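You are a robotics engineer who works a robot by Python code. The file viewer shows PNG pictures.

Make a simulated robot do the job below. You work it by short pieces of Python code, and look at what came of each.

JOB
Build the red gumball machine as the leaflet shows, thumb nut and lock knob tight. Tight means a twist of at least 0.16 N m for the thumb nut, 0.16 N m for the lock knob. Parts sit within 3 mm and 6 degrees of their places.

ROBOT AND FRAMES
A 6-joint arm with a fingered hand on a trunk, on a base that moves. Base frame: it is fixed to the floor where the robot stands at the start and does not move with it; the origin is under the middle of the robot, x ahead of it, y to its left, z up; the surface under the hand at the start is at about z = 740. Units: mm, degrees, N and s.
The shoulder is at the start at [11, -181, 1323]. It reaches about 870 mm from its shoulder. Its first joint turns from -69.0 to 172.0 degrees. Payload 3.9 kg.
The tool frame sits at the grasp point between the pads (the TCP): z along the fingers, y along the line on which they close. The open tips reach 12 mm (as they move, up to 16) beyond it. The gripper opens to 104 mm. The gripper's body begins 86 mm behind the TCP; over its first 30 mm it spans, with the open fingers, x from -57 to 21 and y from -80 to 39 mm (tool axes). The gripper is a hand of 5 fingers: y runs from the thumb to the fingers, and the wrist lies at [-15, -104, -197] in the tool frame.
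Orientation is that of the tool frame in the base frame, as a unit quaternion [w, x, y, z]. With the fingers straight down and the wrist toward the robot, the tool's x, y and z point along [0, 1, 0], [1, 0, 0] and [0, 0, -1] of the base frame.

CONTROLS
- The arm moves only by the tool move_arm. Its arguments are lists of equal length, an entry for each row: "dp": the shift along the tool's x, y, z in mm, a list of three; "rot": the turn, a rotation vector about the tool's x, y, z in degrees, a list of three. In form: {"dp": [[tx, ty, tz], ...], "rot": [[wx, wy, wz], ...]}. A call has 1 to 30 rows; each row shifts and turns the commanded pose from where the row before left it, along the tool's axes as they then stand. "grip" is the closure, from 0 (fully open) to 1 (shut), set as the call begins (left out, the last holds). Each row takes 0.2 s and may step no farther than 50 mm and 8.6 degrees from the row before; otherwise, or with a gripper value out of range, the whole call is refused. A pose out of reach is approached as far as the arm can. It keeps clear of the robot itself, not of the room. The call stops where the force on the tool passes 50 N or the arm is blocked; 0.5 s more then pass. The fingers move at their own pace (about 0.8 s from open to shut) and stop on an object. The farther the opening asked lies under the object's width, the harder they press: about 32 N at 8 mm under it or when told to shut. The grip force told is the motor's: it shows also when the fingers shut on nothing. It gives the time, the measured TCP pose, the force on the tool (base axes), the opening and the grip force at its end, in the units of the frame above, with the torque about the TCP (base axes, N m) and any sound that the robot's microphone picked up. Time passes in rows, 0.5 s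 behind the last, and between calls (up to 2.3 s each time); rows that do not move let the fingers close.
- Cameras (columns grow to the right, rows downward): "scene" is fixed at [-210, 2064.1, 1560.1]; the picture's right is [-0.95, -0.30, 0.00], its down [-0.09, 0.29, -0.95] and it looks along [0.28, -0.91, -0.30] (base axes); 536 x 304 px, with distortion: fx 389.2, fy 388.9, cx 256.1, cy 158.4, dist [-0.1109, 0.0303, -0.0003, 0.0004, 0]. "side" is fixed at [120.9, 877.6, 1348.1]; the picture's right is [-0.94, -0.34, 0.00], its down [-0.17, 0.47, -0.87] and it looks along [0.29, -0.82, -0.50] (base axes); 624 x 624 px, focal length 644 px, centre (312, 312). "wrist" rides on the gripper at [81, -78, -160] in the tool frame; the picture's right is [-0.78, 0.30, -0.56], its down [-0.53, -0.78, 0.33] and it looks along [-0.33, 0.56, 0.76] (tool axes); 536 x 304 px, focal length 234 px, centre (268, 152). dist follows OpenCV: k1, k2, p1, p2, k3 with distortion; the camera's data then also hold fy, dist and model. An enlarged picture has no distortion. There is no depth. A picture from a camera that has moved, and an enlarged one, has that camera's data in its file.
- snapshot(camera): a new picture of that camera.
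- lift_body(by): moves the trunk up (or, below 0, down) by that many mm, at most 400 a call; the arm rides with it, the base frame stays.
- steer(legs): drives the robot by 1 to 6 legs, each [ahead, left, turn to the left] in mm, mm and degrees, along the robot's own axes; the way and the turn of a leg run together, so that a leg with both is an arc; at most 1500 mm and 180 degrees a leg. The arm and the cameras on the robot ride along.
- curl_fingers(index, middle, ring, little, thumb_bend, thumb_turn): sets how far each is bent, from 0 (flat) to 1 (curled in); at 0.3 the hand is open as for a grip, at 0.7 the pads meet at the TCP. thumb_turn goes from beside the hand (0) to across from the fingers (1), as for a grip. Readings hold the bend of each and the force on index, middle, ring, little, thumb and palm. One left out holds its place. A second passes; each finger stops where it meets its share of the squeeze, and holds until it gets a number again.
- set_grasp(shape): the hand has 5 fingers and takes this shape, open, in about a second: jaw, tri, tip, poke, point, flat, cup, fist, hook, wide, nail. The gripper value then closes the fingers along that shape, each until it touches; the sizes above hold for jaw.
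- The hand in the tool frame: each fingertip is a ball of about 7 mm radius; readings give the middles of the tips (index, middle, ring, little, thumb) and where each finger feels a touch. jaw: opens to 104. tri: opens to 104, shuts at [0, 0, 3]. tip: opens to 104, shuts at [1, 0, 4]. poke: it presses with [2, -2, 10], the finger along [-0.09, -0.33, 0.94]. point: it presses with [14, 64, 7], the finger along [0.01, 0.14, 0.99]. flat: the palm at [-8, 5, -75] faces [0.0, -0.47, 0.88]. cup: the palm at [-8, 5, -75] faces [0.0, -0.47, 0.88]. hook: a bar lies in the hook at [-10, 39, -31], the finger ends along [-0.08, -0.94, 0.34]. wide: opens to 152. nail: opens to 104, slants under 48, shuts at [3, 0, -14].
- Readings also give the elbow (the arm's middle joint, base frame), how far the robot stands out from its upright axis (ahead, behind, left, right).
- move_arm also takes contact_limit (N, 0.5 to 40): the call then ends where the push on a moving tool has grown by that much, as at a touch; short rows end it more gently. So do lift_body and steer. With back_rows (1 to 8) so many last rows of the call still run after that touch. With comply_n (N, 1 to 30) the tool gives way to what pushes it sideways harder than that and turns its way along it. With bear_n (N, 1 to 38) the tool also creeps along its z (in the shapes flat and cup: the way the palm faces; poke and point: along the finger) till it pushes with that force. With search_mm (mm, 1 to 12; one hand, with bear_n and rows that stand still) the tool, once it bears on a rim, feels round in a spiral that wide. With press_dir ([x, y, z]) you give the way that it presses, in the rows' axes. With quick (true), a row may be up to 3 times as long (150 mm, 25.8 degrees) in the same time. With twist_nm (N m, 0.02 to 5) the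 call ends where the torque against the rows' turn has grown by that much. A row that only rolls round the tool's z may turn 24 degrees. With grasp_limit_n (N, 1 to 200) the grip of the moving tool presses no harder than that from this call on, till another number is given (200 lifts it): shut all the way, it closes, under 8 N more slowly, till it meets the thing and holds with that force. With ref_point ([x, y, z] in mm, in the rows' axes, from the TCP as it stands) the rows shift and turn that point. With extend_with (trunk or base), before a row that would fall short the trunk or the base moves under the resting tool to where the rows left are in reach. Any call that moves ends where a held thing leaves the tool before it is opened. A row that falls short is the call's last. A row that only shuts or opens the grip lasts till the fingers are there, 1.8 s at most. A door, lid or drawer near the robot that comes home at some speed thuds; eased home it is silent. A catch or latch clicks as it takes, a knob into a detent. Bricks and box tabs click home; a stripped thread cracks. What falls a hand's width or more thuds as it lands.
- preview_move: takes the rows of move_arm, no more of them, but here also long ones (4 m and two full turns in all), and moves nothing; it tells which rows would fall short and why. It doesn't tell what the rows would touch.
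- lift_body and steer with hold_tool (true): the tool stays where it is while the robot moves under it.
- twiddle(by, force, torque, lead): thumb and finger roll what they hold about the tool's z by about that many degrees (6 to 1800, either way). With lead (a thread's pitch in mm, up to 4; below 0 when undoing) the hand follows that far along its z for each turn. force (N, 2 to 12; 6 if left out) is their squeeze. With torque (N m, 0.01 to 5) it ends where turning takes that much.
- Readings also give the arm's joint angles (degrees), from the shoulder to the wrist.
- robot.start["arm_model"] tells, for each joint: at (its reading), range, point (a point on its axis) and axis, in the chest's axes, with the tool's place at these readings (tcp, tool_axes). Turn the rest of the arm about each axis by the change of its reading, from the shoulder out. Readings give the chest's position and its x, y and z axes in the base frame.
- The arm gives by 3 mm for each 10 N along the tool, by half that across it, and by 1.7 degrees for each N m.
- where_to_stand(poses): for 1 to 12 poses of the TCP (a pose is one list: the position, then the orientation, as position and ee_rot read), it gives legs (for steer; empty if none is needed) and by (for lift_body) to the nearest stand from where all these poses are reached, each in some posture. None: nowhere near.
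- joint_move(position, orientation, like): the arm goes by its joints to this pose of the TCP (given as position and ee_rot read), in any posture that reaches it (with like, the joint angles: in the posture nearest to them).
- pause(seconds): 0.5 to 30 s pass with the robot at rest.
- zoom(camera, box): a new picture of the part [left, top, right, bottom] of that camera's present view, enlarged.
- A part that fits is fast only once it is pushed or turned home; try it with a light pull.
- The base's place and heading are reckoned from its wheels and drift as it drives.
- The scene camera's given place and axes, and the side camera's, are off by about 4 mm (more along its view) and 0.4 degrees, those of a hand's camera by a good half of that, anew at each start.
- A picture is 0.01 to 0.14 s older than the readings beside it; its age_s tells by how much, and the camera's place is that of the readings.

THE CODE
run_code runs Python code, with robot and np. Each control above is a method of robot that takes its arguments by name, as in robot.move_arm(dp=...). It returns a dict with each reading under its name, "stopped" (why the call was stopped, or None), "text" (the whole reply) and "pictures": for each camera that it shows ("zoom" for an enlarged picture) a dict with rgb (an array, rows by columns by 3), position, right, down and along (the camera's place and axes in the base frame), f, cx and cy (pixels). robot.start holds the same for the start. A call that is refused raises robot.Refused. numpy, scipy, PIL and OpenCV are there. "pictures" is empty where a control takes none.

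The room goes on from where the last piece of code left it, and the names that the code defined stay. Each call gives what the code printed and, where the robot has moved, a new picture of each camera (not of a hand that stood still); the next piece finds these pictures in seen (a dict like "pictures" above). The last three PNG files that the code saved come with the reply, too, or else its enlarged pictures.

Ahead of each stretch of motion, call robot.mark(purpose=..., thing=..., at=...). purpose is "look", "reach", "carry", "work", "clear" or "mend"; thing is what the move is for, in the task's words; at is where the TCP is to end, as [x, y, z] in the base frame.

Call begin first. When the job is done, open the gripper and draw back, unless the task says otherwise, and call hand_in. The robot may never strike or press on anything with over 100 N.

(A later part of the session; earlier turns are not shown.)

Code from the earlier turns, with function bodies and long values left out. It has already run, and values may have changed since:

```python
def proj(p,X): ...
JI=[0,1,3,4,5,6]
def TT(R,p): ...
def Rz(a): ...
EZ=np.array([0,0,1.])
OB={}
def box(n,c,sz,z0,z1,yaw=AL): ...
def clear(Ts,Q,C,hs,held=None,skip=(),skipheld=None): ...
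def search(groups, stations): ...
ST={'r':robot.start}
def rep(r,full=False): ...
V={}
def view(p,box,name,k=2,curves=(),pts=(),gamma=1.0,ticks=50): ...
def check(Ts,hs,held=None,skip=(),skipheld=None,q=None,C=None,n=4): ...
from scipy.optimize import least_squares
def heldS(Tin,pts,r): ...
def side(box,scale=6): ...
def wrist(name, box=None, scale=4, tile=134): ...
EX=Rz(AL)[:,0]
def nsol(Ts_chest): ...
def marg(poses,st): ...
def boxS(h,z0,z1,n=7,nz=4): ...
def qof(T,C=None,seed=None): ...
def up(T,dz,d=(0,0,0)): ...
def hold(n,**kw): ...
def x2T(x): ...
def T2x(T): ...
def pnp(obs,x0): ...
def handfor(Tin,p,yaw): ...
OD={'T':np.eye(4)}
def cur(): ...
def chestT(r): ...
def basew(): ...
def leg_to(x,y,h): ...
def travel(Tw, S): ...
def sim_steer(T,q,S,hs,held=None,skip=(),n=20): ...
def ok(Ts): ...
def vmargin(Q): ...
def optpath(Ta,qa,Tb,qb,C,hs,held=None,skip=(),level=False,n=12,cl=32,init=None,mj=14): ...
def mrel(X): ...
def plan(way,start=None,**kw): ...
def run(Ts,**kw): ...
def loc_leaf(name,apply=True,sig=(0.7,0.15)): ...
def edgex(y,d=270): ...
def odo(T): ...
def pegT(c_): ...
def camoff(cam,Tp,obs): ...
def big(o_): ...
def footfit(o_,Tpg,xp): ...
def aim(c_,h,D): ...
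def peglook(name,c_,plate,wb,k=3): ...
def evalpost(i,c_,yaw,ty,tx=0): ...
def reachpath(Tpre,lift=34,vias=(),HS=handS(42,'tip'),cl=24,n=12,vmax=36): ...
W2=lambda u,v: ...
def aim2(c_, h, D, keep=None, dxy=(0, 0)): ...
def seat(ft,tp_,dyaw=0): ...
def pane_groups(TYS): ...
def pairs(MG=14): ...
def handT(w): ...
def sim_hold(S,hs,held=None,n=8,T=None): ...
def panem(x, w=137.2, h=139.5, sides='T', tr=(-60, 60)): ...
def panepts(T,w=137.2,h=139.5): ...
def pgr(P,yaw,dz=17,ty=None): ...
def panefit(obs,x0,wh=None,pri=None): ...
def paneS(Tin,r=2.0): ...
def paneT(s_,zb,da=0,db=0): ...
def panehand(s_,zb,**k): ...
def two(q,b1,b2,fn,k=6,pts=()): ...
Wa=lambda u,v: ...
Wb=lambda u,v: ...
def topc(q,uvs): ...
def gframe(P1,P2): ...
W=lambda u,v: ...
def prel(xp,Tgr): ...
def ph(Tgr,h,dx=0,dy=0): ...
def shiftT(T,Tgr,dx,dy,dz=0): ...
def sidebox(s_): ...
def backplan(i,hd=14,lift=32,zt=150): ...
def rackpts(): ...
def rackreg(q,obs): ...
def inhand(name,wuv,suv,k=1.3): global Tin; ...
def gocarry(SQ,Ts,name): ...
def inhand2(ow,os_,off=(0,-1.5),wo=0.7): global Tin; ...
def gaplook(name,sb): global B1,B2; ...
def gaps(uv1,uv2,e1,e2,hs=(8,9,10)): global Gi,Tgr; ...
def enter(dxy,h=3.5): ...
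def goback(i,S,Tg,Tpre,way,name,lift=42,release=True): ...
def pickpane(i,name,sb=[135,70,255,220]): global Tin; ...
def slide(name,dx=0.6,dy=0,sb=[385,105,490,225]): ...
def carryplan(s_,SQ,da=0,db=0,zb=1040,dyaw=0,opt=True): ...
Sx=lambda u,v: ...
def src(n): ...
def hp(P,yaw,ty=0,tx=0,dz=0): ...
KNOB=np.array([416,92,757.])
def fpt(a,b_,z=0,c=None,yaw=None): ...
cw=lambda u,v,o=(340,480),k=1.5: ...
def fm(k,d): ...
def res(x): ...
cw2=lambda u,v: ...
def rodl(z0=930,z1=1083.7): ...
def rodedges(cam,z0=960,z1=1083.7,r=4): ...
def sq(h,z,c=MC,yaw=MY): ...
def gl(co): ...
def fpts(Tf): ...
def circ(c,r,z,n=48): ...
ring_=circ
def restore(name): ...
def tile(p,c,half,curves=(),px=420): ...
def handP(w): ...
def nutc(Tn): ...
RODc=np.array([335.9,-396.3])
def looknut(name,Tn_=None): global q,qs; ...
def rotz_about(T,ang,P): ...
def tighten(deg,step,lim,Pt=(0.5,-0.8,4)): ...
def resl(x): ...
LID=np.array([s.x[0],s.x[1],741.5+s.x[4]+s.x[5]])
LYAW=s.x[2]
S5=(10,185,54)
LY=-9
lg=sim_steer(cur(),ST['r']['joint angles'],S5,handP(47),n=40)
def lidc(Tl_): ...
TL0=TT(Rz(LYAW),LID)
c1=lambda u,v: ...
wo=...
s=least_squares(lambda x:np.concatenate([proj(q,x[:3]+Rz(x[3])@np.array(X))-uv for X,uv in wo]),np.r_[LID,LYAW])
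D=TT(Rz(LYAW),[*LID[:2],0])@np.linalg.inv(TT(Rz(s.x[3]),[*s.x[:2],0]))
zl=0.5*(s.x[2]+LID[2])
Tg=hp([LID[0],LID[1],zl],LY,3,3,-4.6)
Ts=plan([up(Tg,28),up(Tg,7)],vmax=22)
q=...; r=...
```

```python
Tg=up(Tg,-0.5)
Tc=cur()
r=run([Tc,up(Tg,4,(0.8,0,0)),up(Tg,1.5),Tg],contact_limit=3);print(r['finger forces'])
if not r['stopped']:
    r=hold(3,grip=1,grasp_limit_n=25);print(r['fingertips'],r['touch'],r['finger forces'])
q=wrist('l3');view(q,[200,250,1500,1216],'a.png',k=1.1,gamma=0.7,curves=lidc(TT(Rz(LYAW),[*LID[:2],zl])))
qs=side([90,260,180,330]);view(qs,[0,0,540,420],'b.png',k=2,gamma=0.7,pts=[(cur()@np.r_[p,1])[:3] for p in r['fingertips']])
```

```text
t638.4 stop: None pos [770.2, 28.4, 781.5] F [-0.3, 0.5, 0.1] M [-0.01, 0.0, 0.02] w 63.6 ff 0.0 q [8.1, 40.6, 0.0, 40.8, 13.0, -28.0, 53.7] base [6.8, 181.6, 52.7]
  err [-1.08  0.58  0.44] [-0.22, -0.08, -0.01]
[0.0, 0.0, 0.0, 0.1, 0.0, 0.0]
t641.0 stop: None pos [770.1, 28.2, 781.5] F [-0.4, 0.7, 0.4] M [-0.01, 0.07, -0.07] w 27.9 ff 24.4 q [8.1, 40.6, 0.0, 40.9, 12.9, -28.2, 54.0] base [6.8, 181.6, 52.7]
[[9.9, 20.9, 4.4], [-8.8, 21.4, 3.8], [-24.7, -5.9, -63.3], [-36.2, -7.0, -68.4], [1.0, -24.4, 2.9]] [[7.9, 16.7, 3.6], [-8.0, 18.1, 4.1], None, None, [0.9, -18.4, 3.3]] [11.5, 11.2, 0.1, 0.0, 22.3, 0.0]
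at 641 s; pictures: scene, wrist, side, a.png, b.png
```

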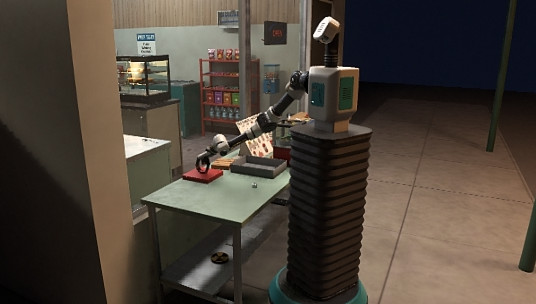

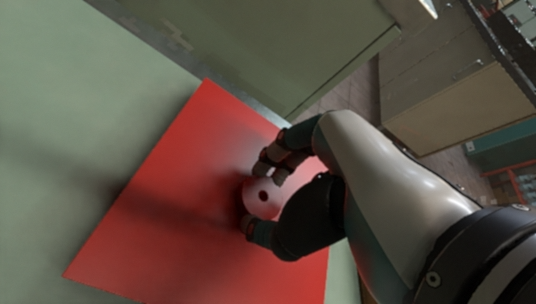

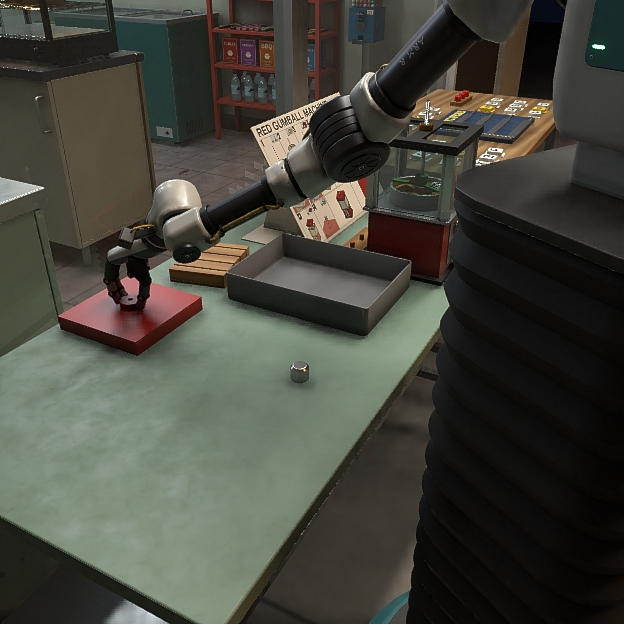

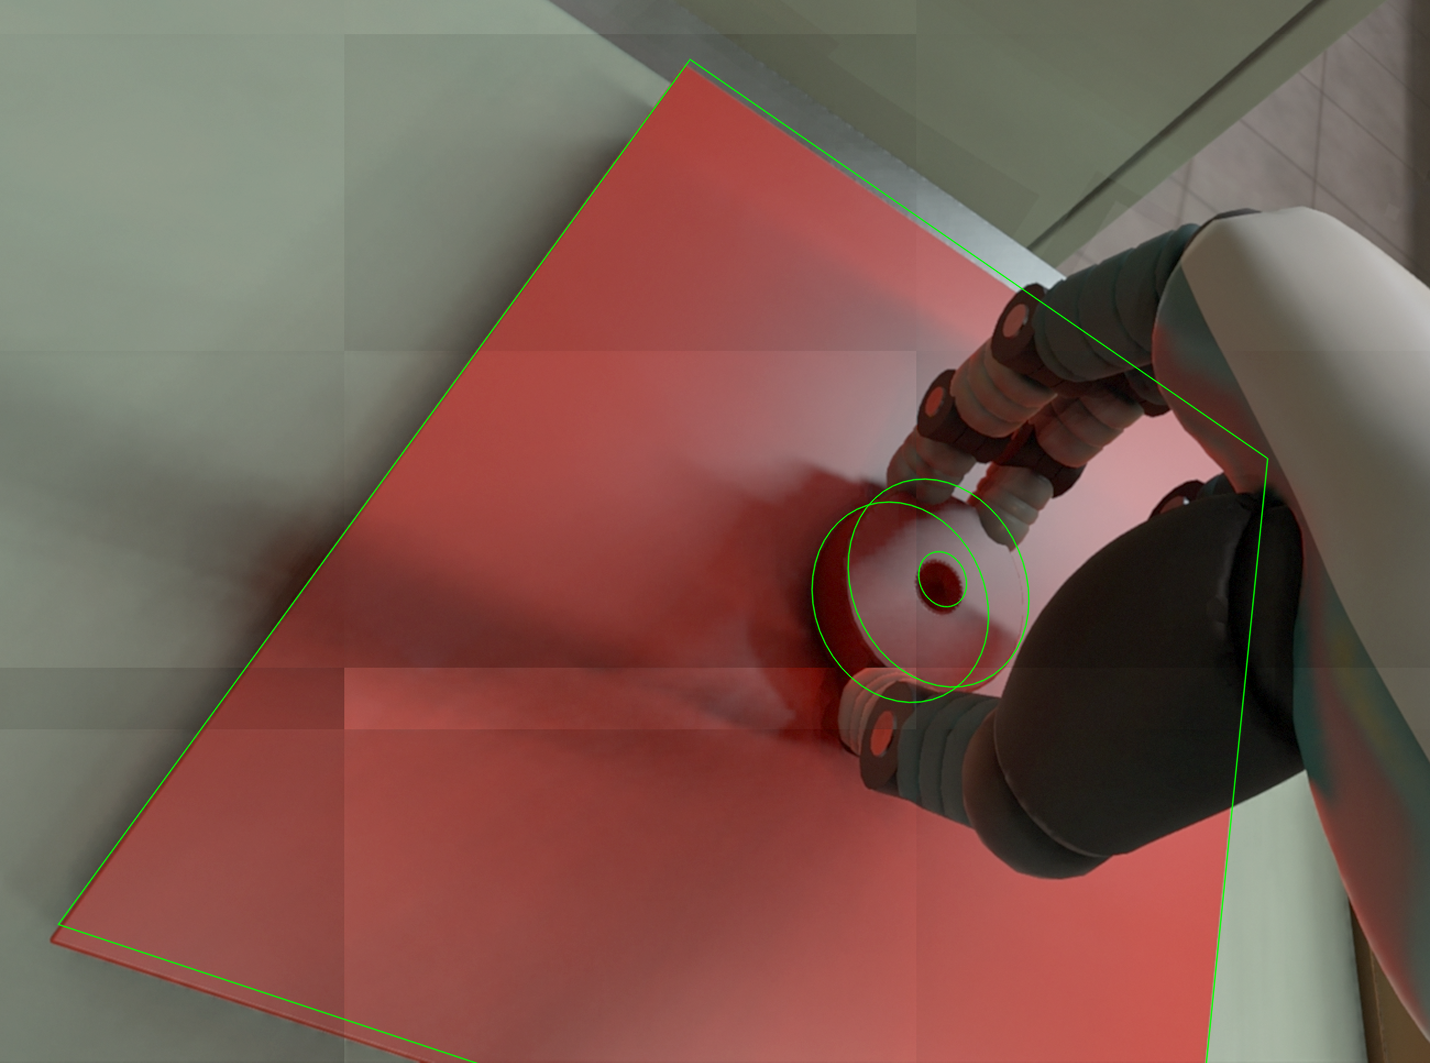

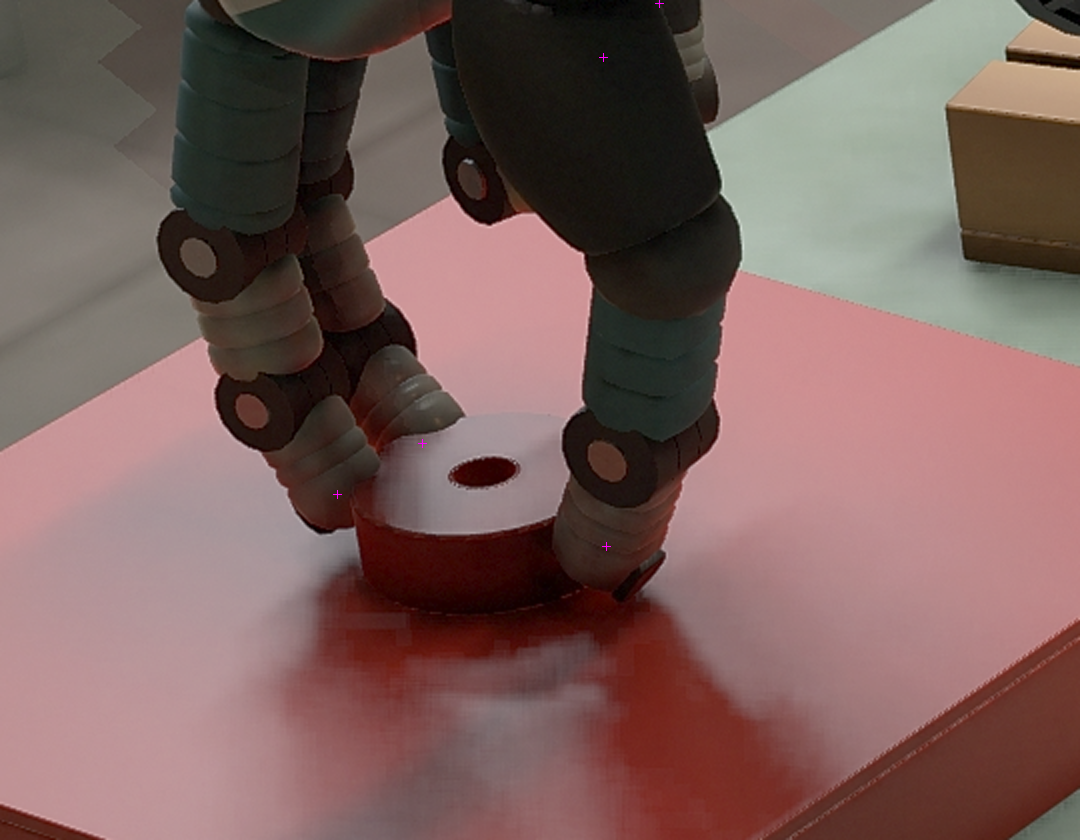

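```python
wo=[([90.5,90.5,-14.5],c1(687,66)),([-90.5,90.5,-14.5],c1(50,940)),([0,0,0],c1(940,587))]
s=least_squares(lambda x:np.r_[np.concatenate([proj(q,x[:3]+Rz(x[3])@np.array(X))-uv for X,uv in wo]),(x[2]-zl)*2],np.r_[LID,LYAW]);print(s.x,s.fun)
TinL=np.linalg.inv(cur())@TT(Rz(s.x[3]),s.x[:3]);print(TinL)
FY=-7.5
Tpl=handfor(TinL,[*RODc,1068.6],FY)
st=[(edgex(y,d),y,h) for y in range(225,426,25) for d in (273,300) for h in range(-26,1,3)]
ky=list(range(0,106,15));ry=list(range(-100,31,10))
G={'lid':[[Tpl,up(Tpl,35),up(Tpl,68)]],'knob':[[hp(KNOB,yw,0,0,d) for d in (0,50)] for yw in ky],'rod':[[hp([*RODc,1085],yw,0,0,d) for d in (0,40)] for yw in ry]}
M=search(G,st)
R7=np.stack([M['rod'][:,j:j+8].min(1) for j in range(len(ry)-7)],1)
sc=np.minimum.reduce([M['lid'][:,0],M['knob'].max(1),R7.max(1)])
for k in np.argsort(-sc)[:10]: print(np.round(st[k]).tolist(),round(sc[k]),'lid',M['lid'][k].round(),'knob',M['knob'][k].round().astype(int).tolist(),'rod',M['rod'][k].round().astype(int).tolist())
```

```text
[772.14  22.1  782.5   -8.51] [-0.   -0.67 -0.01 -0.01  0.21  0.43 -0.87]
[[ 0.01  1.    0.05  0.04]
 [ 1.   -0.01  0.05  0.04]
 [ 0.05  0.05 -1.   -1.28]
 [ 0.    0.    0.    1.  ]]
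[35.0, 350.0, -14.0] 25 lid [26.] knob [-14, -2, 11, 24, 27, 21, 14, 9] rod [20, 23, 25, 29, 32, 29, 26, 25, 26, 27, 24, -99, -99, -99]
[8.0, 350.0, -11.0] 25 lid [26.] knob [-6, 7, 20, 28, 29, 23, 17, -99] rod [22, 24, 27, 30, 31, 28, 26, 25, 25, 27, 19, -99, -99, -99]
[35.0, 350.0, -17.0] 24 lid [26.] knob [-18, -5, 8, 21, 24, 20, 14, 9] rod [22, 24, 26, 29, 32, 34, 34, 33, 33, 32, 17, -99, -99, -99]
[5.0, 325.0, -14.0] 23 lid [29.] knob [-19, -6, 8, 20, 23, 23, 17, -99] rod [19, 21, 24, 26, 30, 33, 32, 31, 30, 31, 29, 15, -99, -99]
[32.0, 325.0, -14.0] 22 lid [22.] knob [-24, -12, 1, 14, 24, 21, 14, 9] rod [16, 18, 22, 26, 30, 27, 24, 23, 23, 24, 27, 24, -99, -99]
[5.0, 325.0, -11.0] 22 lid [22.] knob [-15, -3, 11, 24, 26, 24, 17, 7] rod [17, 19, 23, 27, 30, 26, 23, 22, 22, 23, 26, 23, -99, -99]
[8.0, 350.0, -14.0] 22 lid [22.] knob [-9, 3, 17, 25, 26, 23, 17, -99] rod [24, 26, 28, 30, 33, 35, 33, 32, 32, 28, 8, -99, -99, -99]
[5.0, 325.0, -17.0] 20 lid [31.] knob [-22, -9, 5, 14, 17, 20, 12, -99] rod [21, 23, 25, 27, 30, 32, 34, 34, 33, 31, 27, -99, -99, -99]
[35.0, 350.0, -20.0] 20 lid [20.] knob [-22, -9, 5, 17, 19, 20, 15, -99] rod [25, 26, 28, 30, 32, 34, 35, 35, 33, 27, 3, -99, -99, -99]
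[32.0, 325.0, -17.0] 19 lid [30.] knob [-28, -15, -2, 12, 19, 19, 14, 10] rod [18, 20, 22, 25, 29, 32, 33, 31, 31, 32, 27, 22, -99, -99]
at 641 s; pictures: none, as the robot has not moved
```

```python
S6=(27,338,-14)
OB.pop('lid',None);OB.pop('lidboss',None)
HL=heldS(TinL,boxS(88,-39,-17,n=15,nz=2),3)
Tpre=up(Tpl,71);Ttr=travel(Tpre,S6);print(Ttr[:3,3],mrel(Ttr[:3,3]))
Tc=cur();Ta=up(Tc,35,-6*EX);C=chestT(ST['r']);qa=qof(Ta,seed=np.array(ST['r']['joint angles']));qb=qof(Ttr);print(qa,qb)
way=optpath(Ta,qa,Ttr,qb,C,handT(36),held=HL,level=True,n=12,cl=45,mj=12)
Ts=plan([up(Tc,7),Ta]+way,vmax=36,wmax=6);Q=check(Ts,handT(36),HL,n=6);print(vmargin(Q).round());print([mrel(T[:3,3]).round().tolist() for T in Ts])
print([clear([T],None,None,handT(36),HL,skip=('table',))[0][:2] for T in Ts])
sim_steer(Ttr,qb,S6,handT(36),HL,n=40)
```

```text
[ 806.55  169.17 1138.32] [ 387.5  624.8 1138.3]
[ -1.04  45.2    0.    55.83  15.2  -35.88  60.35] [ 39.46  61.74   0.    63.02  69.82 -79.83 -28.03]
rows 14 ikerr 0.0 margin 35 maxstep 13 min|q6| 28 qend [ 39.  62.  63.  70. -80. -28.] [(-11.2, 'p:window', 14), (0.5, 'p:table', 0), (31.0, 'h:table', 0), (39.7, 'h:window', 14), (55.4, 'p:rack', 0), (58.7, 'p:tray', 0)]
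[38. 47. 60. 58. 56. 56. 56. 56. 54. 54. 57. 56. 48. 40. 35.]
[[374.0, 474.0, 781.0], [370.0, 478.0, 798.0], [358.0, 493.0, 828.0], [346.0, 516.0, 851.0], [337.0, 540.0, 873.0], [330.0, 562.0, 896.0], [325.0, 583.0, 919.0], [322.0, 603.0, 944.0], [321.0, 621.0, 970.0], [324.0, 636.0, 999.0], [334.0, 645.0, 1030.0], [348.0, 646.0, 1063.0], [364.0, 641.0, 1094.0], [380.0, 631.0, 1124.0], [388.0, 625.0, 1138.0]]
[(29.4, 'p:window'), (34.2, 'p:window'), (40.6, 'p:window'), (45.0, 'p:window'), (47.1, 'p:window'), (47.9, 'p:window'), (48.3, 'p:window'), (48.4, 'p:window'), (47.4, 'p:window'), (43.4, 'p:window'), (34.6, 'p:window'), (22.0, 'p:window'), (8.2, 'p:window'), (-5.0, 'p:window'), (-11.2, 'p:window')]
steer [ 70.8 149.5 -66.2] clear (-13.5, 'p:window', 0.08) edge 275
at 641 s; pictures: none, as the robot has not moved
```

```python
dr=np.r_[np.array(S6[:2])-RODc,0];dr/=np.linalg.norm(dr)
Tmid=up(Tpre,0,dr*135);Ttr=travel(Tmid,S6);qb=qof(Ttr);print(Ttr[:3,3],qb)
way=optpath(Ta,qa,Ttr,qb,C,handT(36),held=HL,level=True,n=12,cl=50,mj=12)
Ts=plan([up(Tc,7),Ta]+way,vmax=34,wmax=6);Q=check(Ts,handT(36),HL,n=6);print(vmargin(Q).round());print([mrel(T[:3,3]).round().tolist() for T in Ts])
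cl_=[clear([T],None,None,handT(36),HL,skip=('table',))[0][:2] for T in Ts];print(cl_)
sim_steer(Ttr,qb,S6,handT(36),HL,n=40)
if ok(Ts) and min(c_[0] for c_ in cl_)>25:
    robot.mark(purpose='carry',thing='lid',at=odo(Tpl))
    r=run(Ts);print(r['fingertips'],r['touch'],r['finger forces'])
    q=wrist('l4');view(q,[200,250,1500,1216],'a.png',k=1.1,gamma=0.7,curves=lidc(cur()@TinL))
    qs=side([0,70,230,200],scale=5);V['l4s']=qs;view(qs,[0,0,1150,650],'b.png',k=1.2,gamma=0.7,curves=lidc(cur()@TinL))
```

```text
qof margin -99.0 [ -9.06  98.72   0.   113.81  89.25 -40.62  17.03]
[ 671.57  171.44 1138.32] [ -9.06  98.72   0.   113.81  89.25 -40.62  17.03]
rows 14 ikerr 146.3 margin 22 maxstep 30 min|q6| 21 qend [ -0.  81. 113.  79. -55.  14.] [(0.5, 'p:table', 0), (29.4, 'p:window', 0), (31.0, 'h:table', 0), (55.4, 'p:rack', 0), (58.7, 'p:tray', 0), (75.9, 'h:window', 0)]
[38. 47. 61. 54. 49. 44. 38. 22. 24. 34. 32. 31. 31. 31. 31.]
[[374.0, 474.0, 781.0], [369.0, 476.0, 797.0], [354.0, 487.0, 825.0], [334.0, 505.0, 845.0], [316.0, 523.0, 867.0], [301.0, 541.0, 890.0], [288.0, 558.0, 916.0], [278.0, 573.0, 943.0], [271.0, 587.0, 970.0], [266.0, 598.0, 998.0], [263.0, 606.0, 1026.0], [260.0, 610.0, 1056.0], [258.0, 611.0, 1088.0], [255.0, 609.0, 1122.0], [254.0, 608.0, 1138.0]]
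[(29.4, 'p:window'), (34.5, 'p:window'), (46.6, 'p:window'), (60.2, 'p:window'), (71.7, 'p:window'), (80.9, 'p:window'), (88.2, 'p:window'), (93.8, 'p:window'), (98.2, 'p:window'), (101.8, 'p:window'), (105.0, 'p:window'), (108.3, 'p:window'), (112.6, 'p:window'), (119.0, 'p:window'), (122.8, 'p:window')]
steer [ 70.8 149.5 -66.2] clear (26.8, 'p:rod', 1.0) edge 275
would fall short: row 7, 8, 9, 10, 11, 12, 13, 14 (row 7: the arm can't take that pose from this posture; short by 4.0 mm and 1.0 degrees; the last pose is in reach with the trunk moved by -300.0 mm; with extend_with the robot looks for a place from which the rows are in reach)
fingertips at the last pose, as now bent (base frame): [[667.0, 198.0, 1136.0], [684.0, 189.0, 1135.0], [684.0, 152.0, 1199.0], [693.0, 145.0, 1204.0], [652.0, 154.0, 1134.0]]
at 641 s; pictures: scene, wrist, side
```

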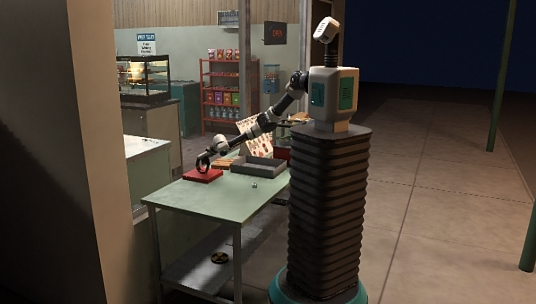

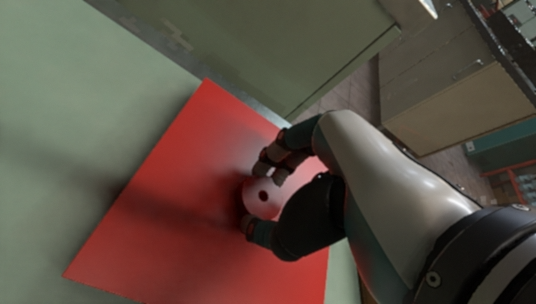

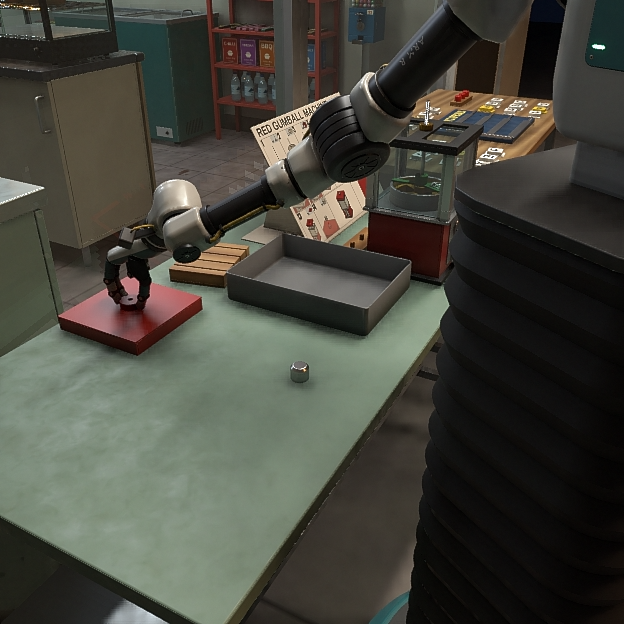

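```python
tn=np.cross(EZ,-dr)
bb=basew();B0=TT(Rz(bb[2]),[bb[0],bb[1],0]);lg=leg_to(*S6)
Ms=[]
for t in np.linspace(0,1,25):
    th=np.radians(lg[2]*t);Vm=np.eye(2) if abs(th)<1e-4 else np.array([[np.sin(th),-(1-np.cos(th))],[1-np.cos(th),np.sin(th)]])/th
    Ms.append(B0@TT(Rz(lg[2]*t),np.r_[Vm@np.array(lg[:2])*t,0])@np.linalg.inv(B0))
out=[]
for rad in (40,60,80,100):
  for tang in (-60,0,40,80,120):
    for dy in (-45,-30,-15,0,15):
        Tm=rotz_about(up(Tpre,0,dr*rad+tn*tang),dy,up(Tpre,0,dr*rad+tn*tang)[:3,3]);Tt=travel(Tm,S6)
        Q,m=nsol((np.linalg.inv(C)@Tt)[None])
        c=[x for x in clear([M_@Tt for M_ in Ms],None,None,handT(36),HL) if 'window' in x[1]][0][0]
        if m[0]>12 and c>32: out.append((round(np.hypot(rad,tang)+2*abs(dy)),rad,tang,dy,round(m[0]),c,Q[0][JI].round().tolist()))
out.sort()
for o in out[:10]: print(o)
```

```text
(70, 40, 0, 15, 18, 39.6, [32.0, 67.0, 69.0, 85.0, -83.0, -37.0])
(72, 60, 40, 0, 13, 47.3, [17.0, 72.0, 87.0, 80.0, -67.0, -8.0])
(87, 40, 40, 15, 25, 38.9, [39.0, 60.0, 68.0, 75.0, -86.0, -35.0])
(100, 60, 80, 0, 25, 45.9, [29.0, 60.0, 85.0, 66.0, -77.0, -9.0])
(102, 60, 40, 15, 20, 58.8, [30.0, 65.0, 77.0, 82.0, -81.0, -30.0])
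(113, 80, 80, 0, 20, 65.9, [22.0, 65.0, 92.0, 70.0, -73.0, -3.0])
(119, 40, 80, 15, 27, 35.9, [45.0, 53.0, 66.0, 67.0, -88.0, -35.0])
(119, 80, 40, 15, 13, 78.8, [20.0, 72.0, 84.0, 89.0, -73.0, -26.0])
(128, 100, 80, 0, 14, 85.8, [14.0, 71.0, 98.0, 74.0, -67.0, 3.0])
(130, 60, 80, -15, 25, 43.1, [24.0, 60.0, 92.0, 55.0, -75.0, 11.0])
at 641 s; pictures: none, as the robot has not moved
```

```python
Tm=up(Tpre,0,dr*60+tn*78);Tmid=rotz_about(Tm,4,Tm[:3,3]);Ttr=travel(Tmid,S6);qb=qof(Ttr);print(Ttr[:3,3],qb)
way=optpath(Ta,qa,Ttr,qb,C,handT(36),held=HL,level=True,n=12,cl=50,mj=12)
Ts=plan([up(Tc,7),Ta]+way,vmax=34,wmax=6);Q=check(Ts,handT(36),HL,n=6);print(vmargin(Q).round());print([mrel(T[:3,3]).round().tolist() for T in Ts])
cl_=[clear([T],None,None,handT(36),HL,skip=('table',))[0][:2] for T in Ts];print(cl_)
sim_steer(Ttr,qb,S6,handT(36),HL,n=40)
if ok(Ts) and min(c_[0] for c_ in cl_)>25:
    robot.mark(purpose='carry',thing='lid',at=odo(Tpl))
    r=run(Ts);print(r['fingertips'],r['touch'],r['finger forces'])
    q=wrist('l4');view(q,[200,250,1500,1216],'a.png',k=1.1,gamma=0.7,curves=lidc(cur()@TinL))
    qs=side([0,70,230,200],scale=5);V['l4s']=qs;view(qs,[0,0,1150,650],'b.png',k=1.2,gamma=0.7,curves=lidc(cur()@TinL))
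```

```text
[ 747.87  248.17 1138.32] [ 30.63  59.54   0.    82.68  69.13 -78.76 -14.1 ]
rows 15 ikerr 0.0 margin 36 maxstep 13 min|q6| 28 qend [ 31.  60.  83.  69. -79. -14.] [(0.5, 'p:table', 0), (29.4, 'p:window', 0), (31.0, 'h:table', 0), (55.4, 'p:rack', 0), (58.7, 'p:tray', 0), (75.9, 'h:window', 0)]
[38. 46. 59. 58. 55. 54. 54. 55. 54. 52. 52. 53. 54. 47. 40. 36.]
[[374.0, 474.0, 781.0], [370.0, 476.0, 796.0], [359.0, 488.0, 824.0], [346.0, 507.0, 845.0], [336.0, 528.0, 867.0], [330.0, 549.0, 890.0], [326.0, 570.0, 914.0], [323.0, 590.0, 938.0], [320.0, 610.0, 963.0], [319.0, 628.0, 989.0], [318.0, 645.0, 1016.0], [318.0, 659.0, 1043.0], [319.0, 672.0, 1070.0], [319.0, 682.0, 1098.0], [319.0, 691.0, 1125.0], [318.0, 695.0, 1138.0]]
[(29.4, 'p:window'), (33.8, 'p:window'), (41.6, 'p:window'), (48.2, 'p:window'), (51.2, 'p:window'), (51.5, 'p:window'), (50.7, 'p:window'), (49.9, 'p:window'), (49.5, 'p:window'), (49.4, 'p:window'), (49.4, 'p:window'), (49.9, 'p:window'), (51.2, 'p:window'), (54.1, 'p:window'), (58.6, 'p:window'), (61.4, 'p:window')]
steer [ 70.8 149.5 -66.2] clear (14.0, 'p:rod', 1.0) edge 275
t644.5 stop: None pos [740.6, 254.1, 1137.4] F [-0.1, 0.0, -2.8] M [0.03, 0.03, 0.02] w 26.9 ff 24.7 q [28.6, 60.9, 0.0, 84.8, 70.2, -77.5, -12.7] base [6.8, 181.6, 52.7]
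  err [-3.38  0.14 -0.78] [0.02, -0.23, 0.05]
[[9.5, 20.2, 3.9], [-8.8, 21.4, 3.8], [-25.3, -4.6, -65.6], [-36.5, -4.7, -70.0], [0.3, -24.2, 2.7]] [[7.6, 15.4, 3.1], [-8.1, 18.1, 3.8], None, None, [-1.0, -19.0, 2.9]] [11.3, 11.4, 0.1, 0.1, 20.6, 0.0]
at 645 s; pictures: scene, wrist, side, a.png, b.png
```

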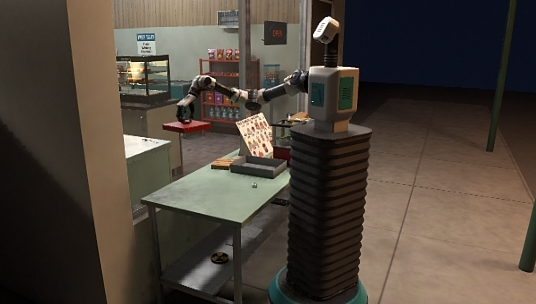

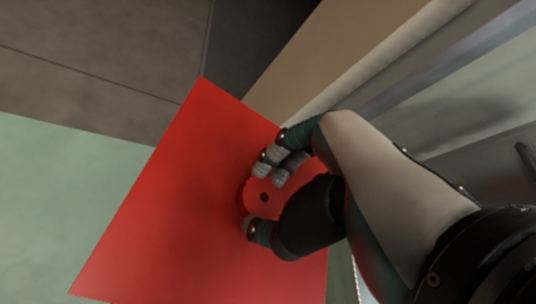

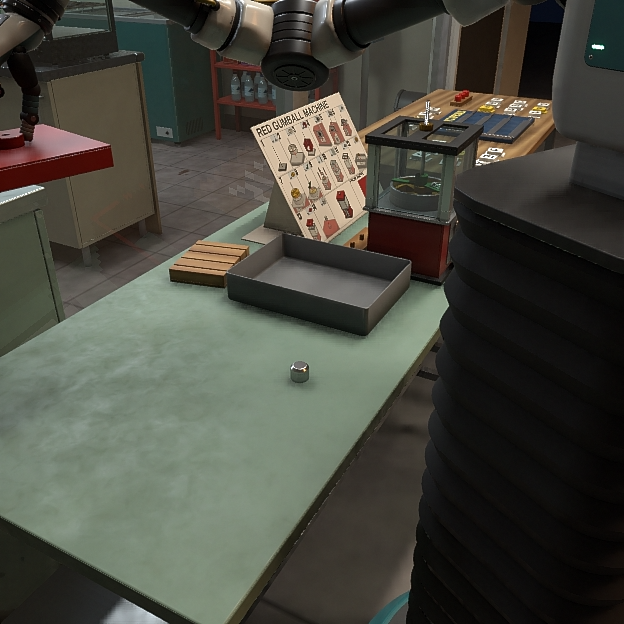

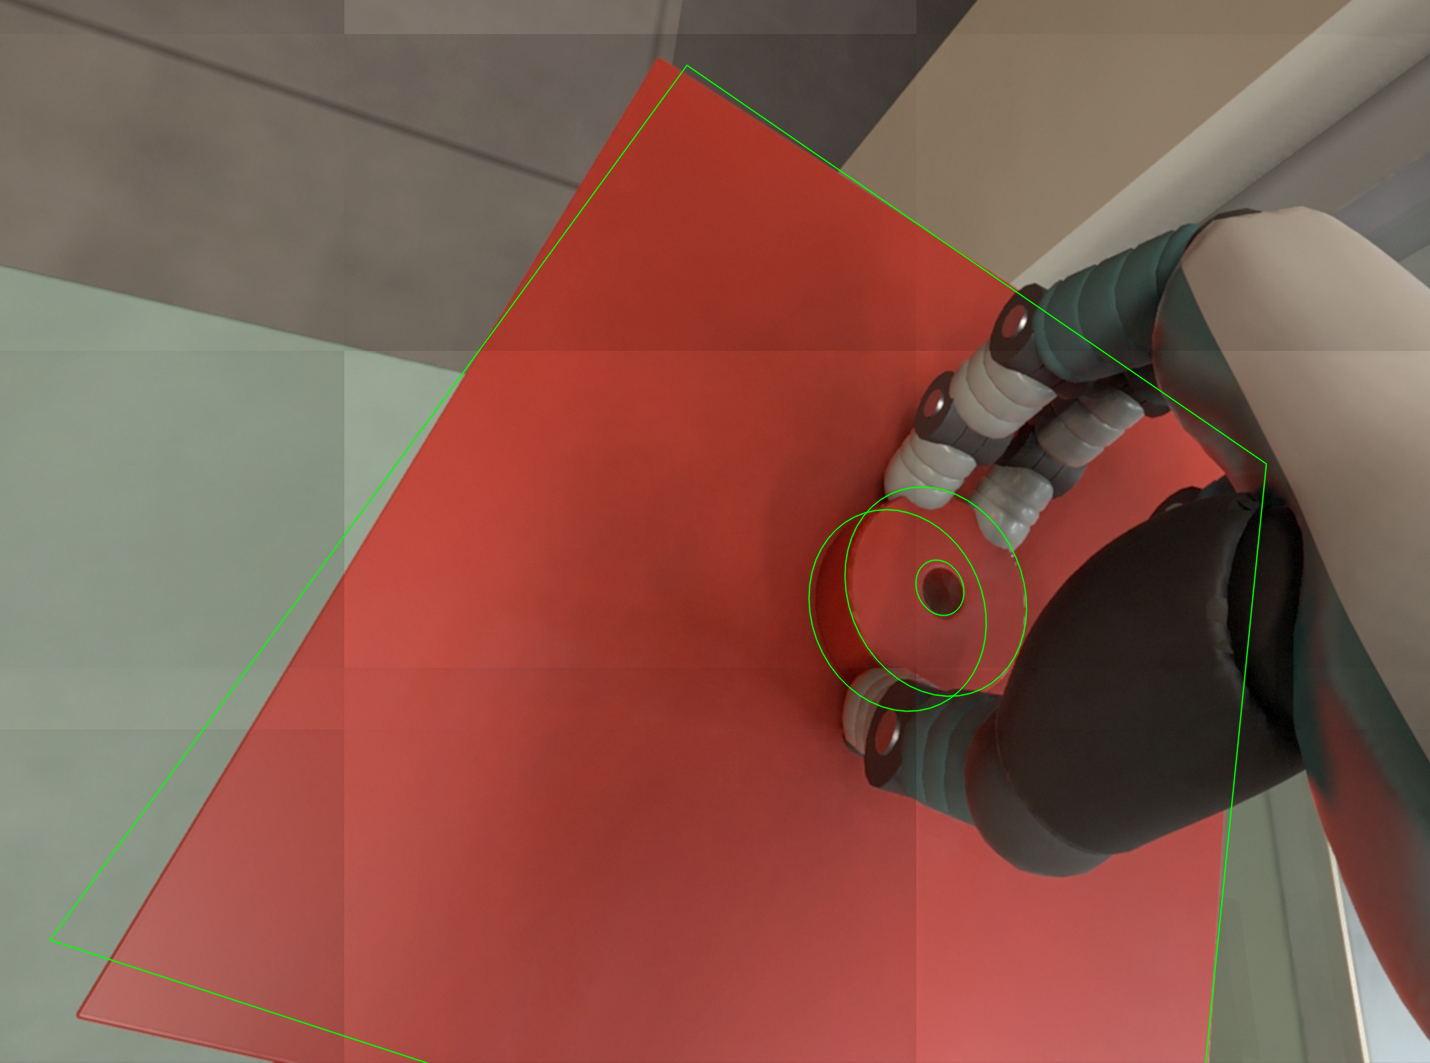

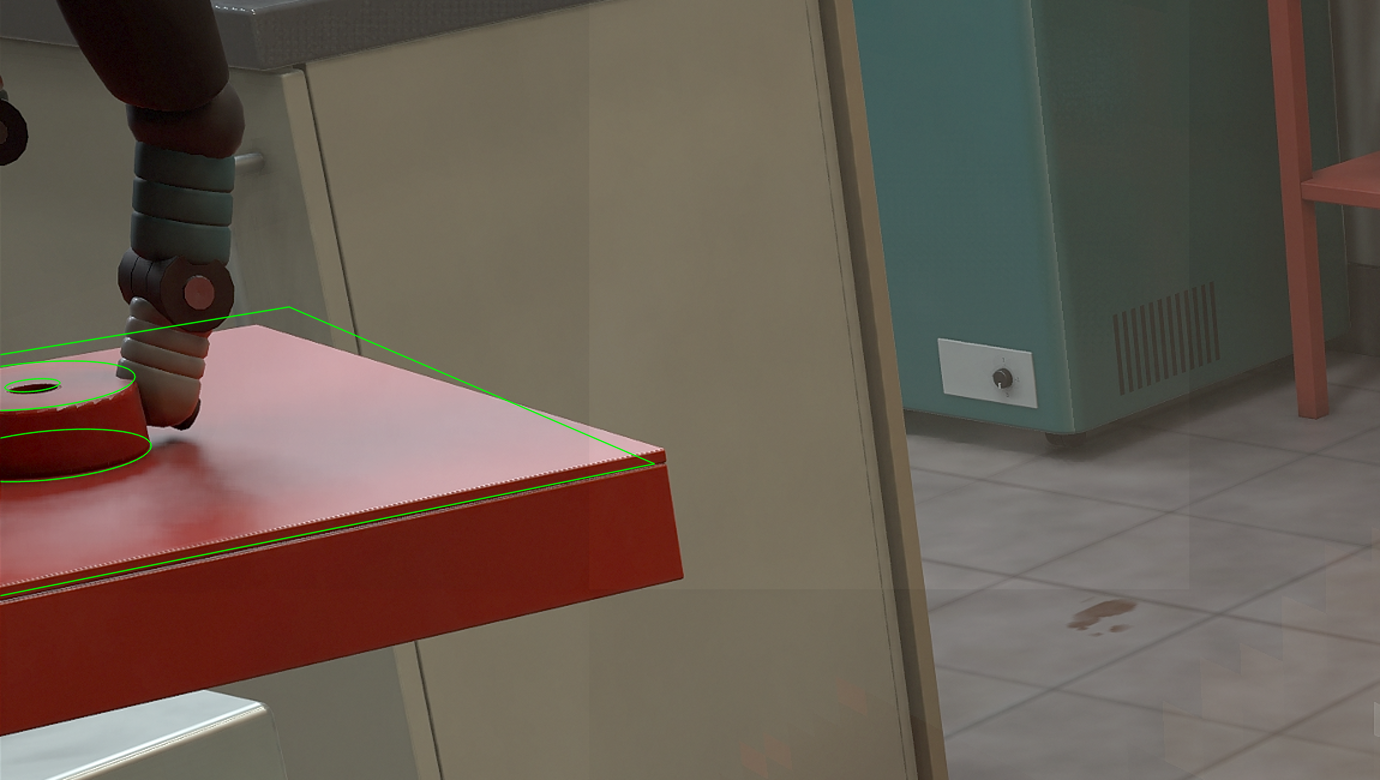

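```python
ob=[(q,[90.5,90.5,-14.5],c1(657,58)),(q,[-90.5,90.5,-14.5],c1(76,1016)),(q,[0,0,0],c1(941,592)),
    (qs,[-90.5,-90.5,-14.5],np.array([256,325])/1.2),(qs,[-90.5,90.5,-14.5],np.array([664,449])/1.2),(qs,[-90.5,90.5,-41.8],np.array([683,578])/1.2),(qs,[0,0,0],np.array([33,388])/1.2)]
xl=pnp(ob,T2x(cur()@TinL));print(T2x(cur()@TinL))
TinL=np.linalg.inv(cur())@x2T(xl);HL=heldS(TinL,boxS(88,-39,-17,n=31,nz=2),3)
print((x2T(xl)@np.c_[boxS(90.5,-41.8,-41.8,n=2,nz=1),np.ones(8)].T)[2].round(1))
lg=sim_steer(cur(),ST['r']['joint angles'],S6,handT(36),HL,n=40)
r=rep(robot.steer(legs=[lg]));print(basew(),cur()[:3,3],r['finger forces'])
q=wrist('l5');loc_leaf('l5',apply=False)
qs=side([300,40,510,190]);V['l5s']=qs
view(q,[200,250,1500,1216],'a.png',k=1.1,gamma=0.7,curves=lidc(cur()@TinL));view(qs,[0,0,1260,900],'b.png',k=1.1,gamma=0.7,curves=lidc(cur()@TinL))
```

```text
pnp [745.39, 247.69, 1137.99, 66.7, 1.36, 0.91] 1.2
[ 744.49  248.28 1138.82   62.77    0.02   -0.23]
[1097.  1092.6 1095.4 1092.6 1099.8 1095.4 1099.8 1097. ]
steer [ 70.8 149.5 -66.2] clear (9.2, 'p:rod', 0.97) edge 275
t647.7 stop: None pos [383.0, -301.9, 1138.1] F [-0.3, -0.3, -3.0] M [-0.02, 0.01, -0.02] w 25.8 ff 24.8 q [28.6, 60.9, 0.0, 84.7, 70.1, -77.3, -12.6] base [20.0, 339.9, -13.3]
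[ 24.56 340.76 -13.78] [ 382.42 -304.04 1137.78] [13.5, 12.9, 0.0, 0.1, 20.8, 0.0]
leaf n 6 x [79.97, 55.32, -22.09, -14.64, 0.05, 0.74] med 0.63
at 648 s; pictures: scene, wrist, side, a.png, b.png
```

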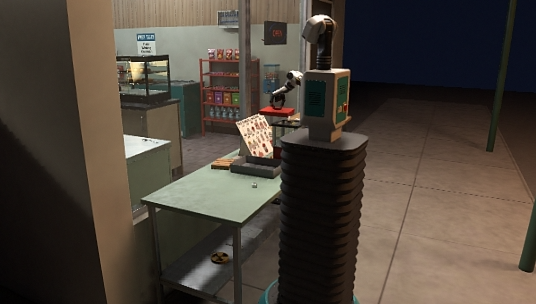

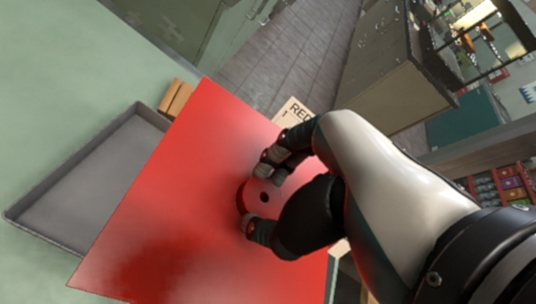

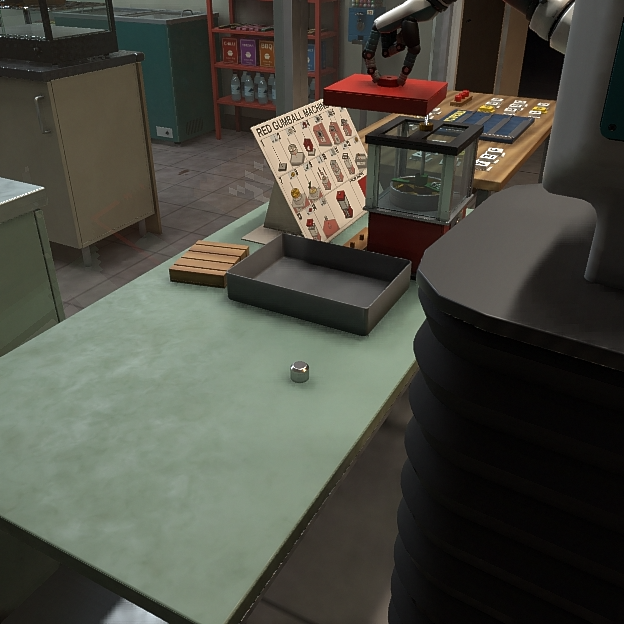

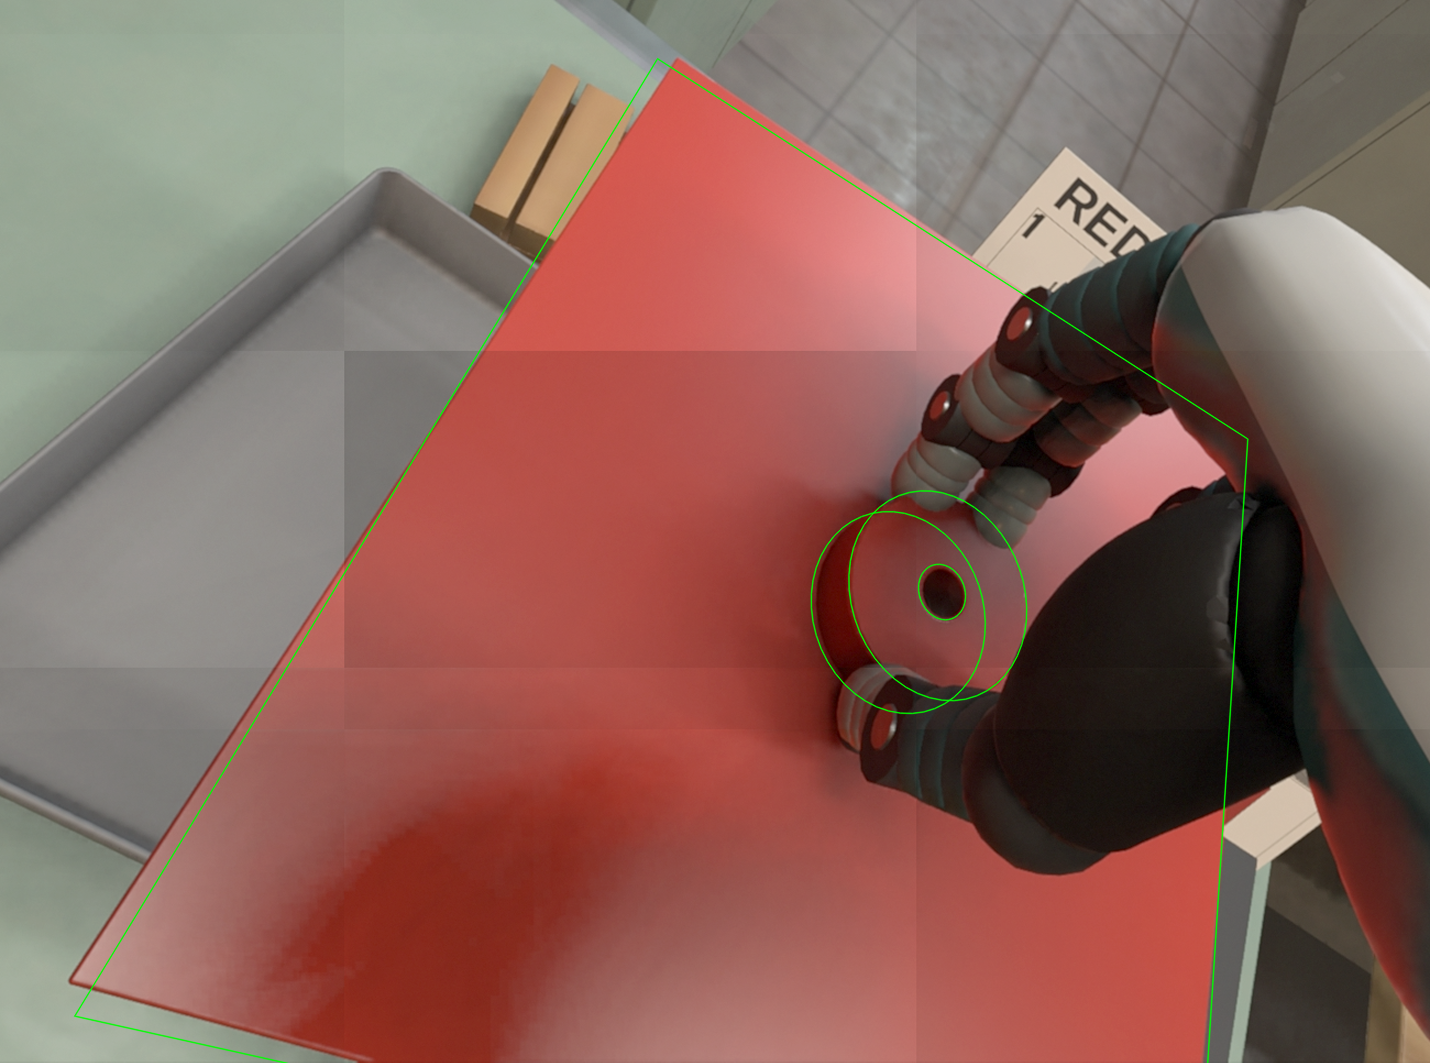

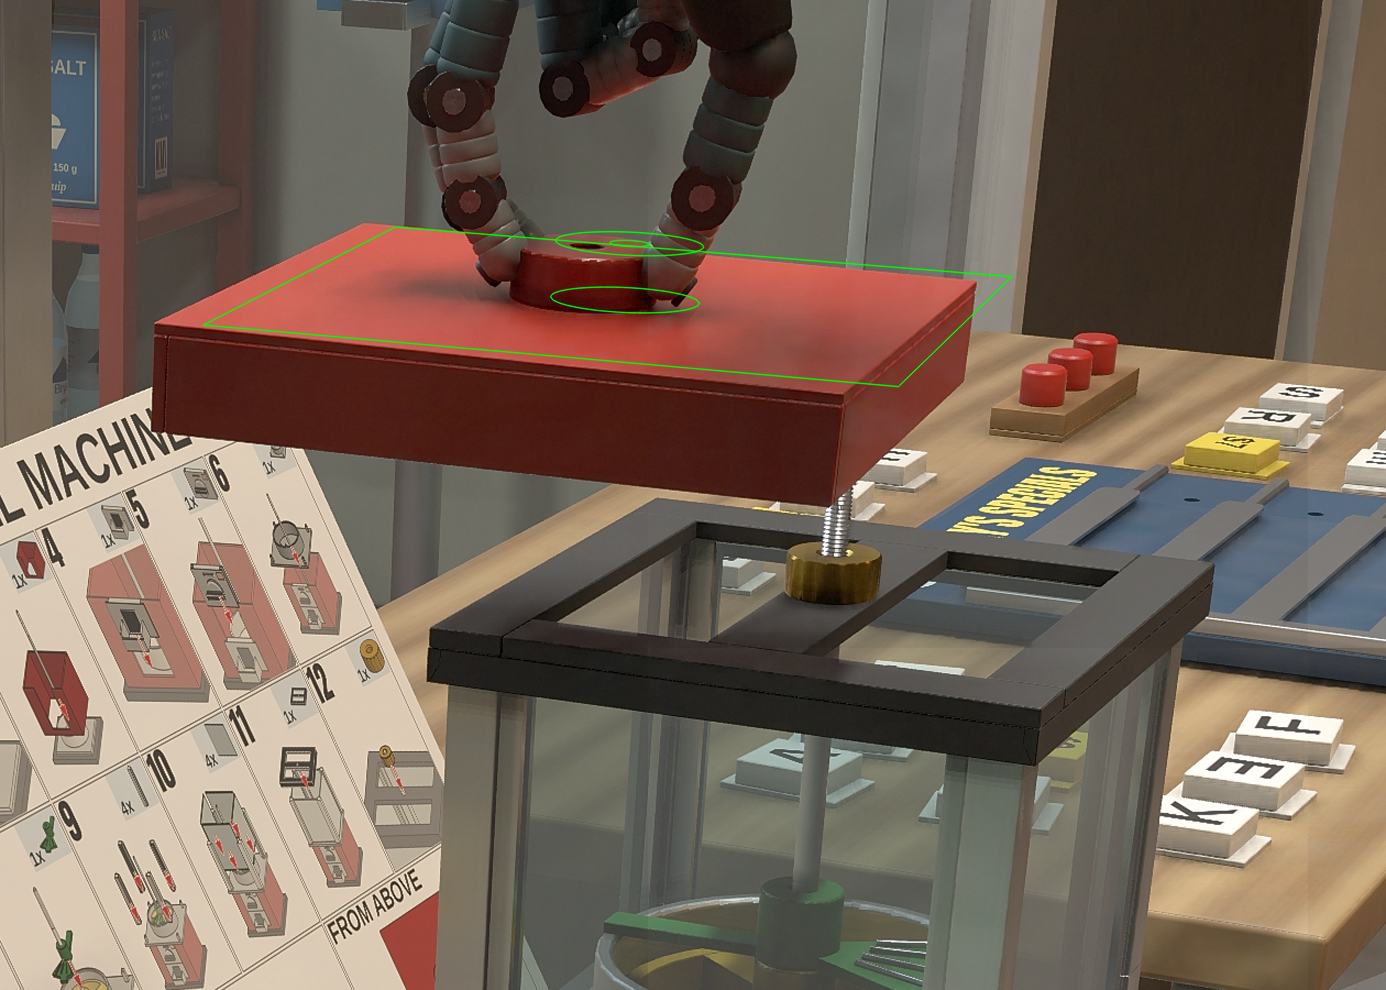

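```python
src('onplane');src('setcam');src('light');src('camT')
p16=V['n16'];loc_leaf('n16',apply=False)
view(p16,[0,0,1700,900],'c.png',k=0.85,gamma=0.7)
two(q,[1100,320,1240,460],[1280,960,1420,1100],'a.png',k=5)
two(qs,[100,170,400,420],[720,230,1020,480],'b.png',k=2.4)
```

```text
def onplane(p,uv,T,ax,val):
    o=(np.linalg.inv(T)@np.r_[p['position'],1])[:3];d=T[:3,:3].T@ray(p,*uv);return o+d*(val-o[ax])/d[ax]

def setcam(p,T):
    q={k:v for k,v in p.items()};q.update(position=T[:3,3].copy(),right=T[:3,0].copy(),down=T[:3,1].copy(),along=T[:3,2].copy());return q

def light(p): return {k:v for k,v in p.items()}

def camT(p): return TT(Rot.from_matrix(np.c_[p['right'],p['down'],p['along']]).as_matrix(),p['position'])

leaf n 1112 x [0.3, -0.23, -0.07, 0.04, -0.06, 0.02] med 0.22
at 648 s; pictures: c.png, a.png, b.png
```

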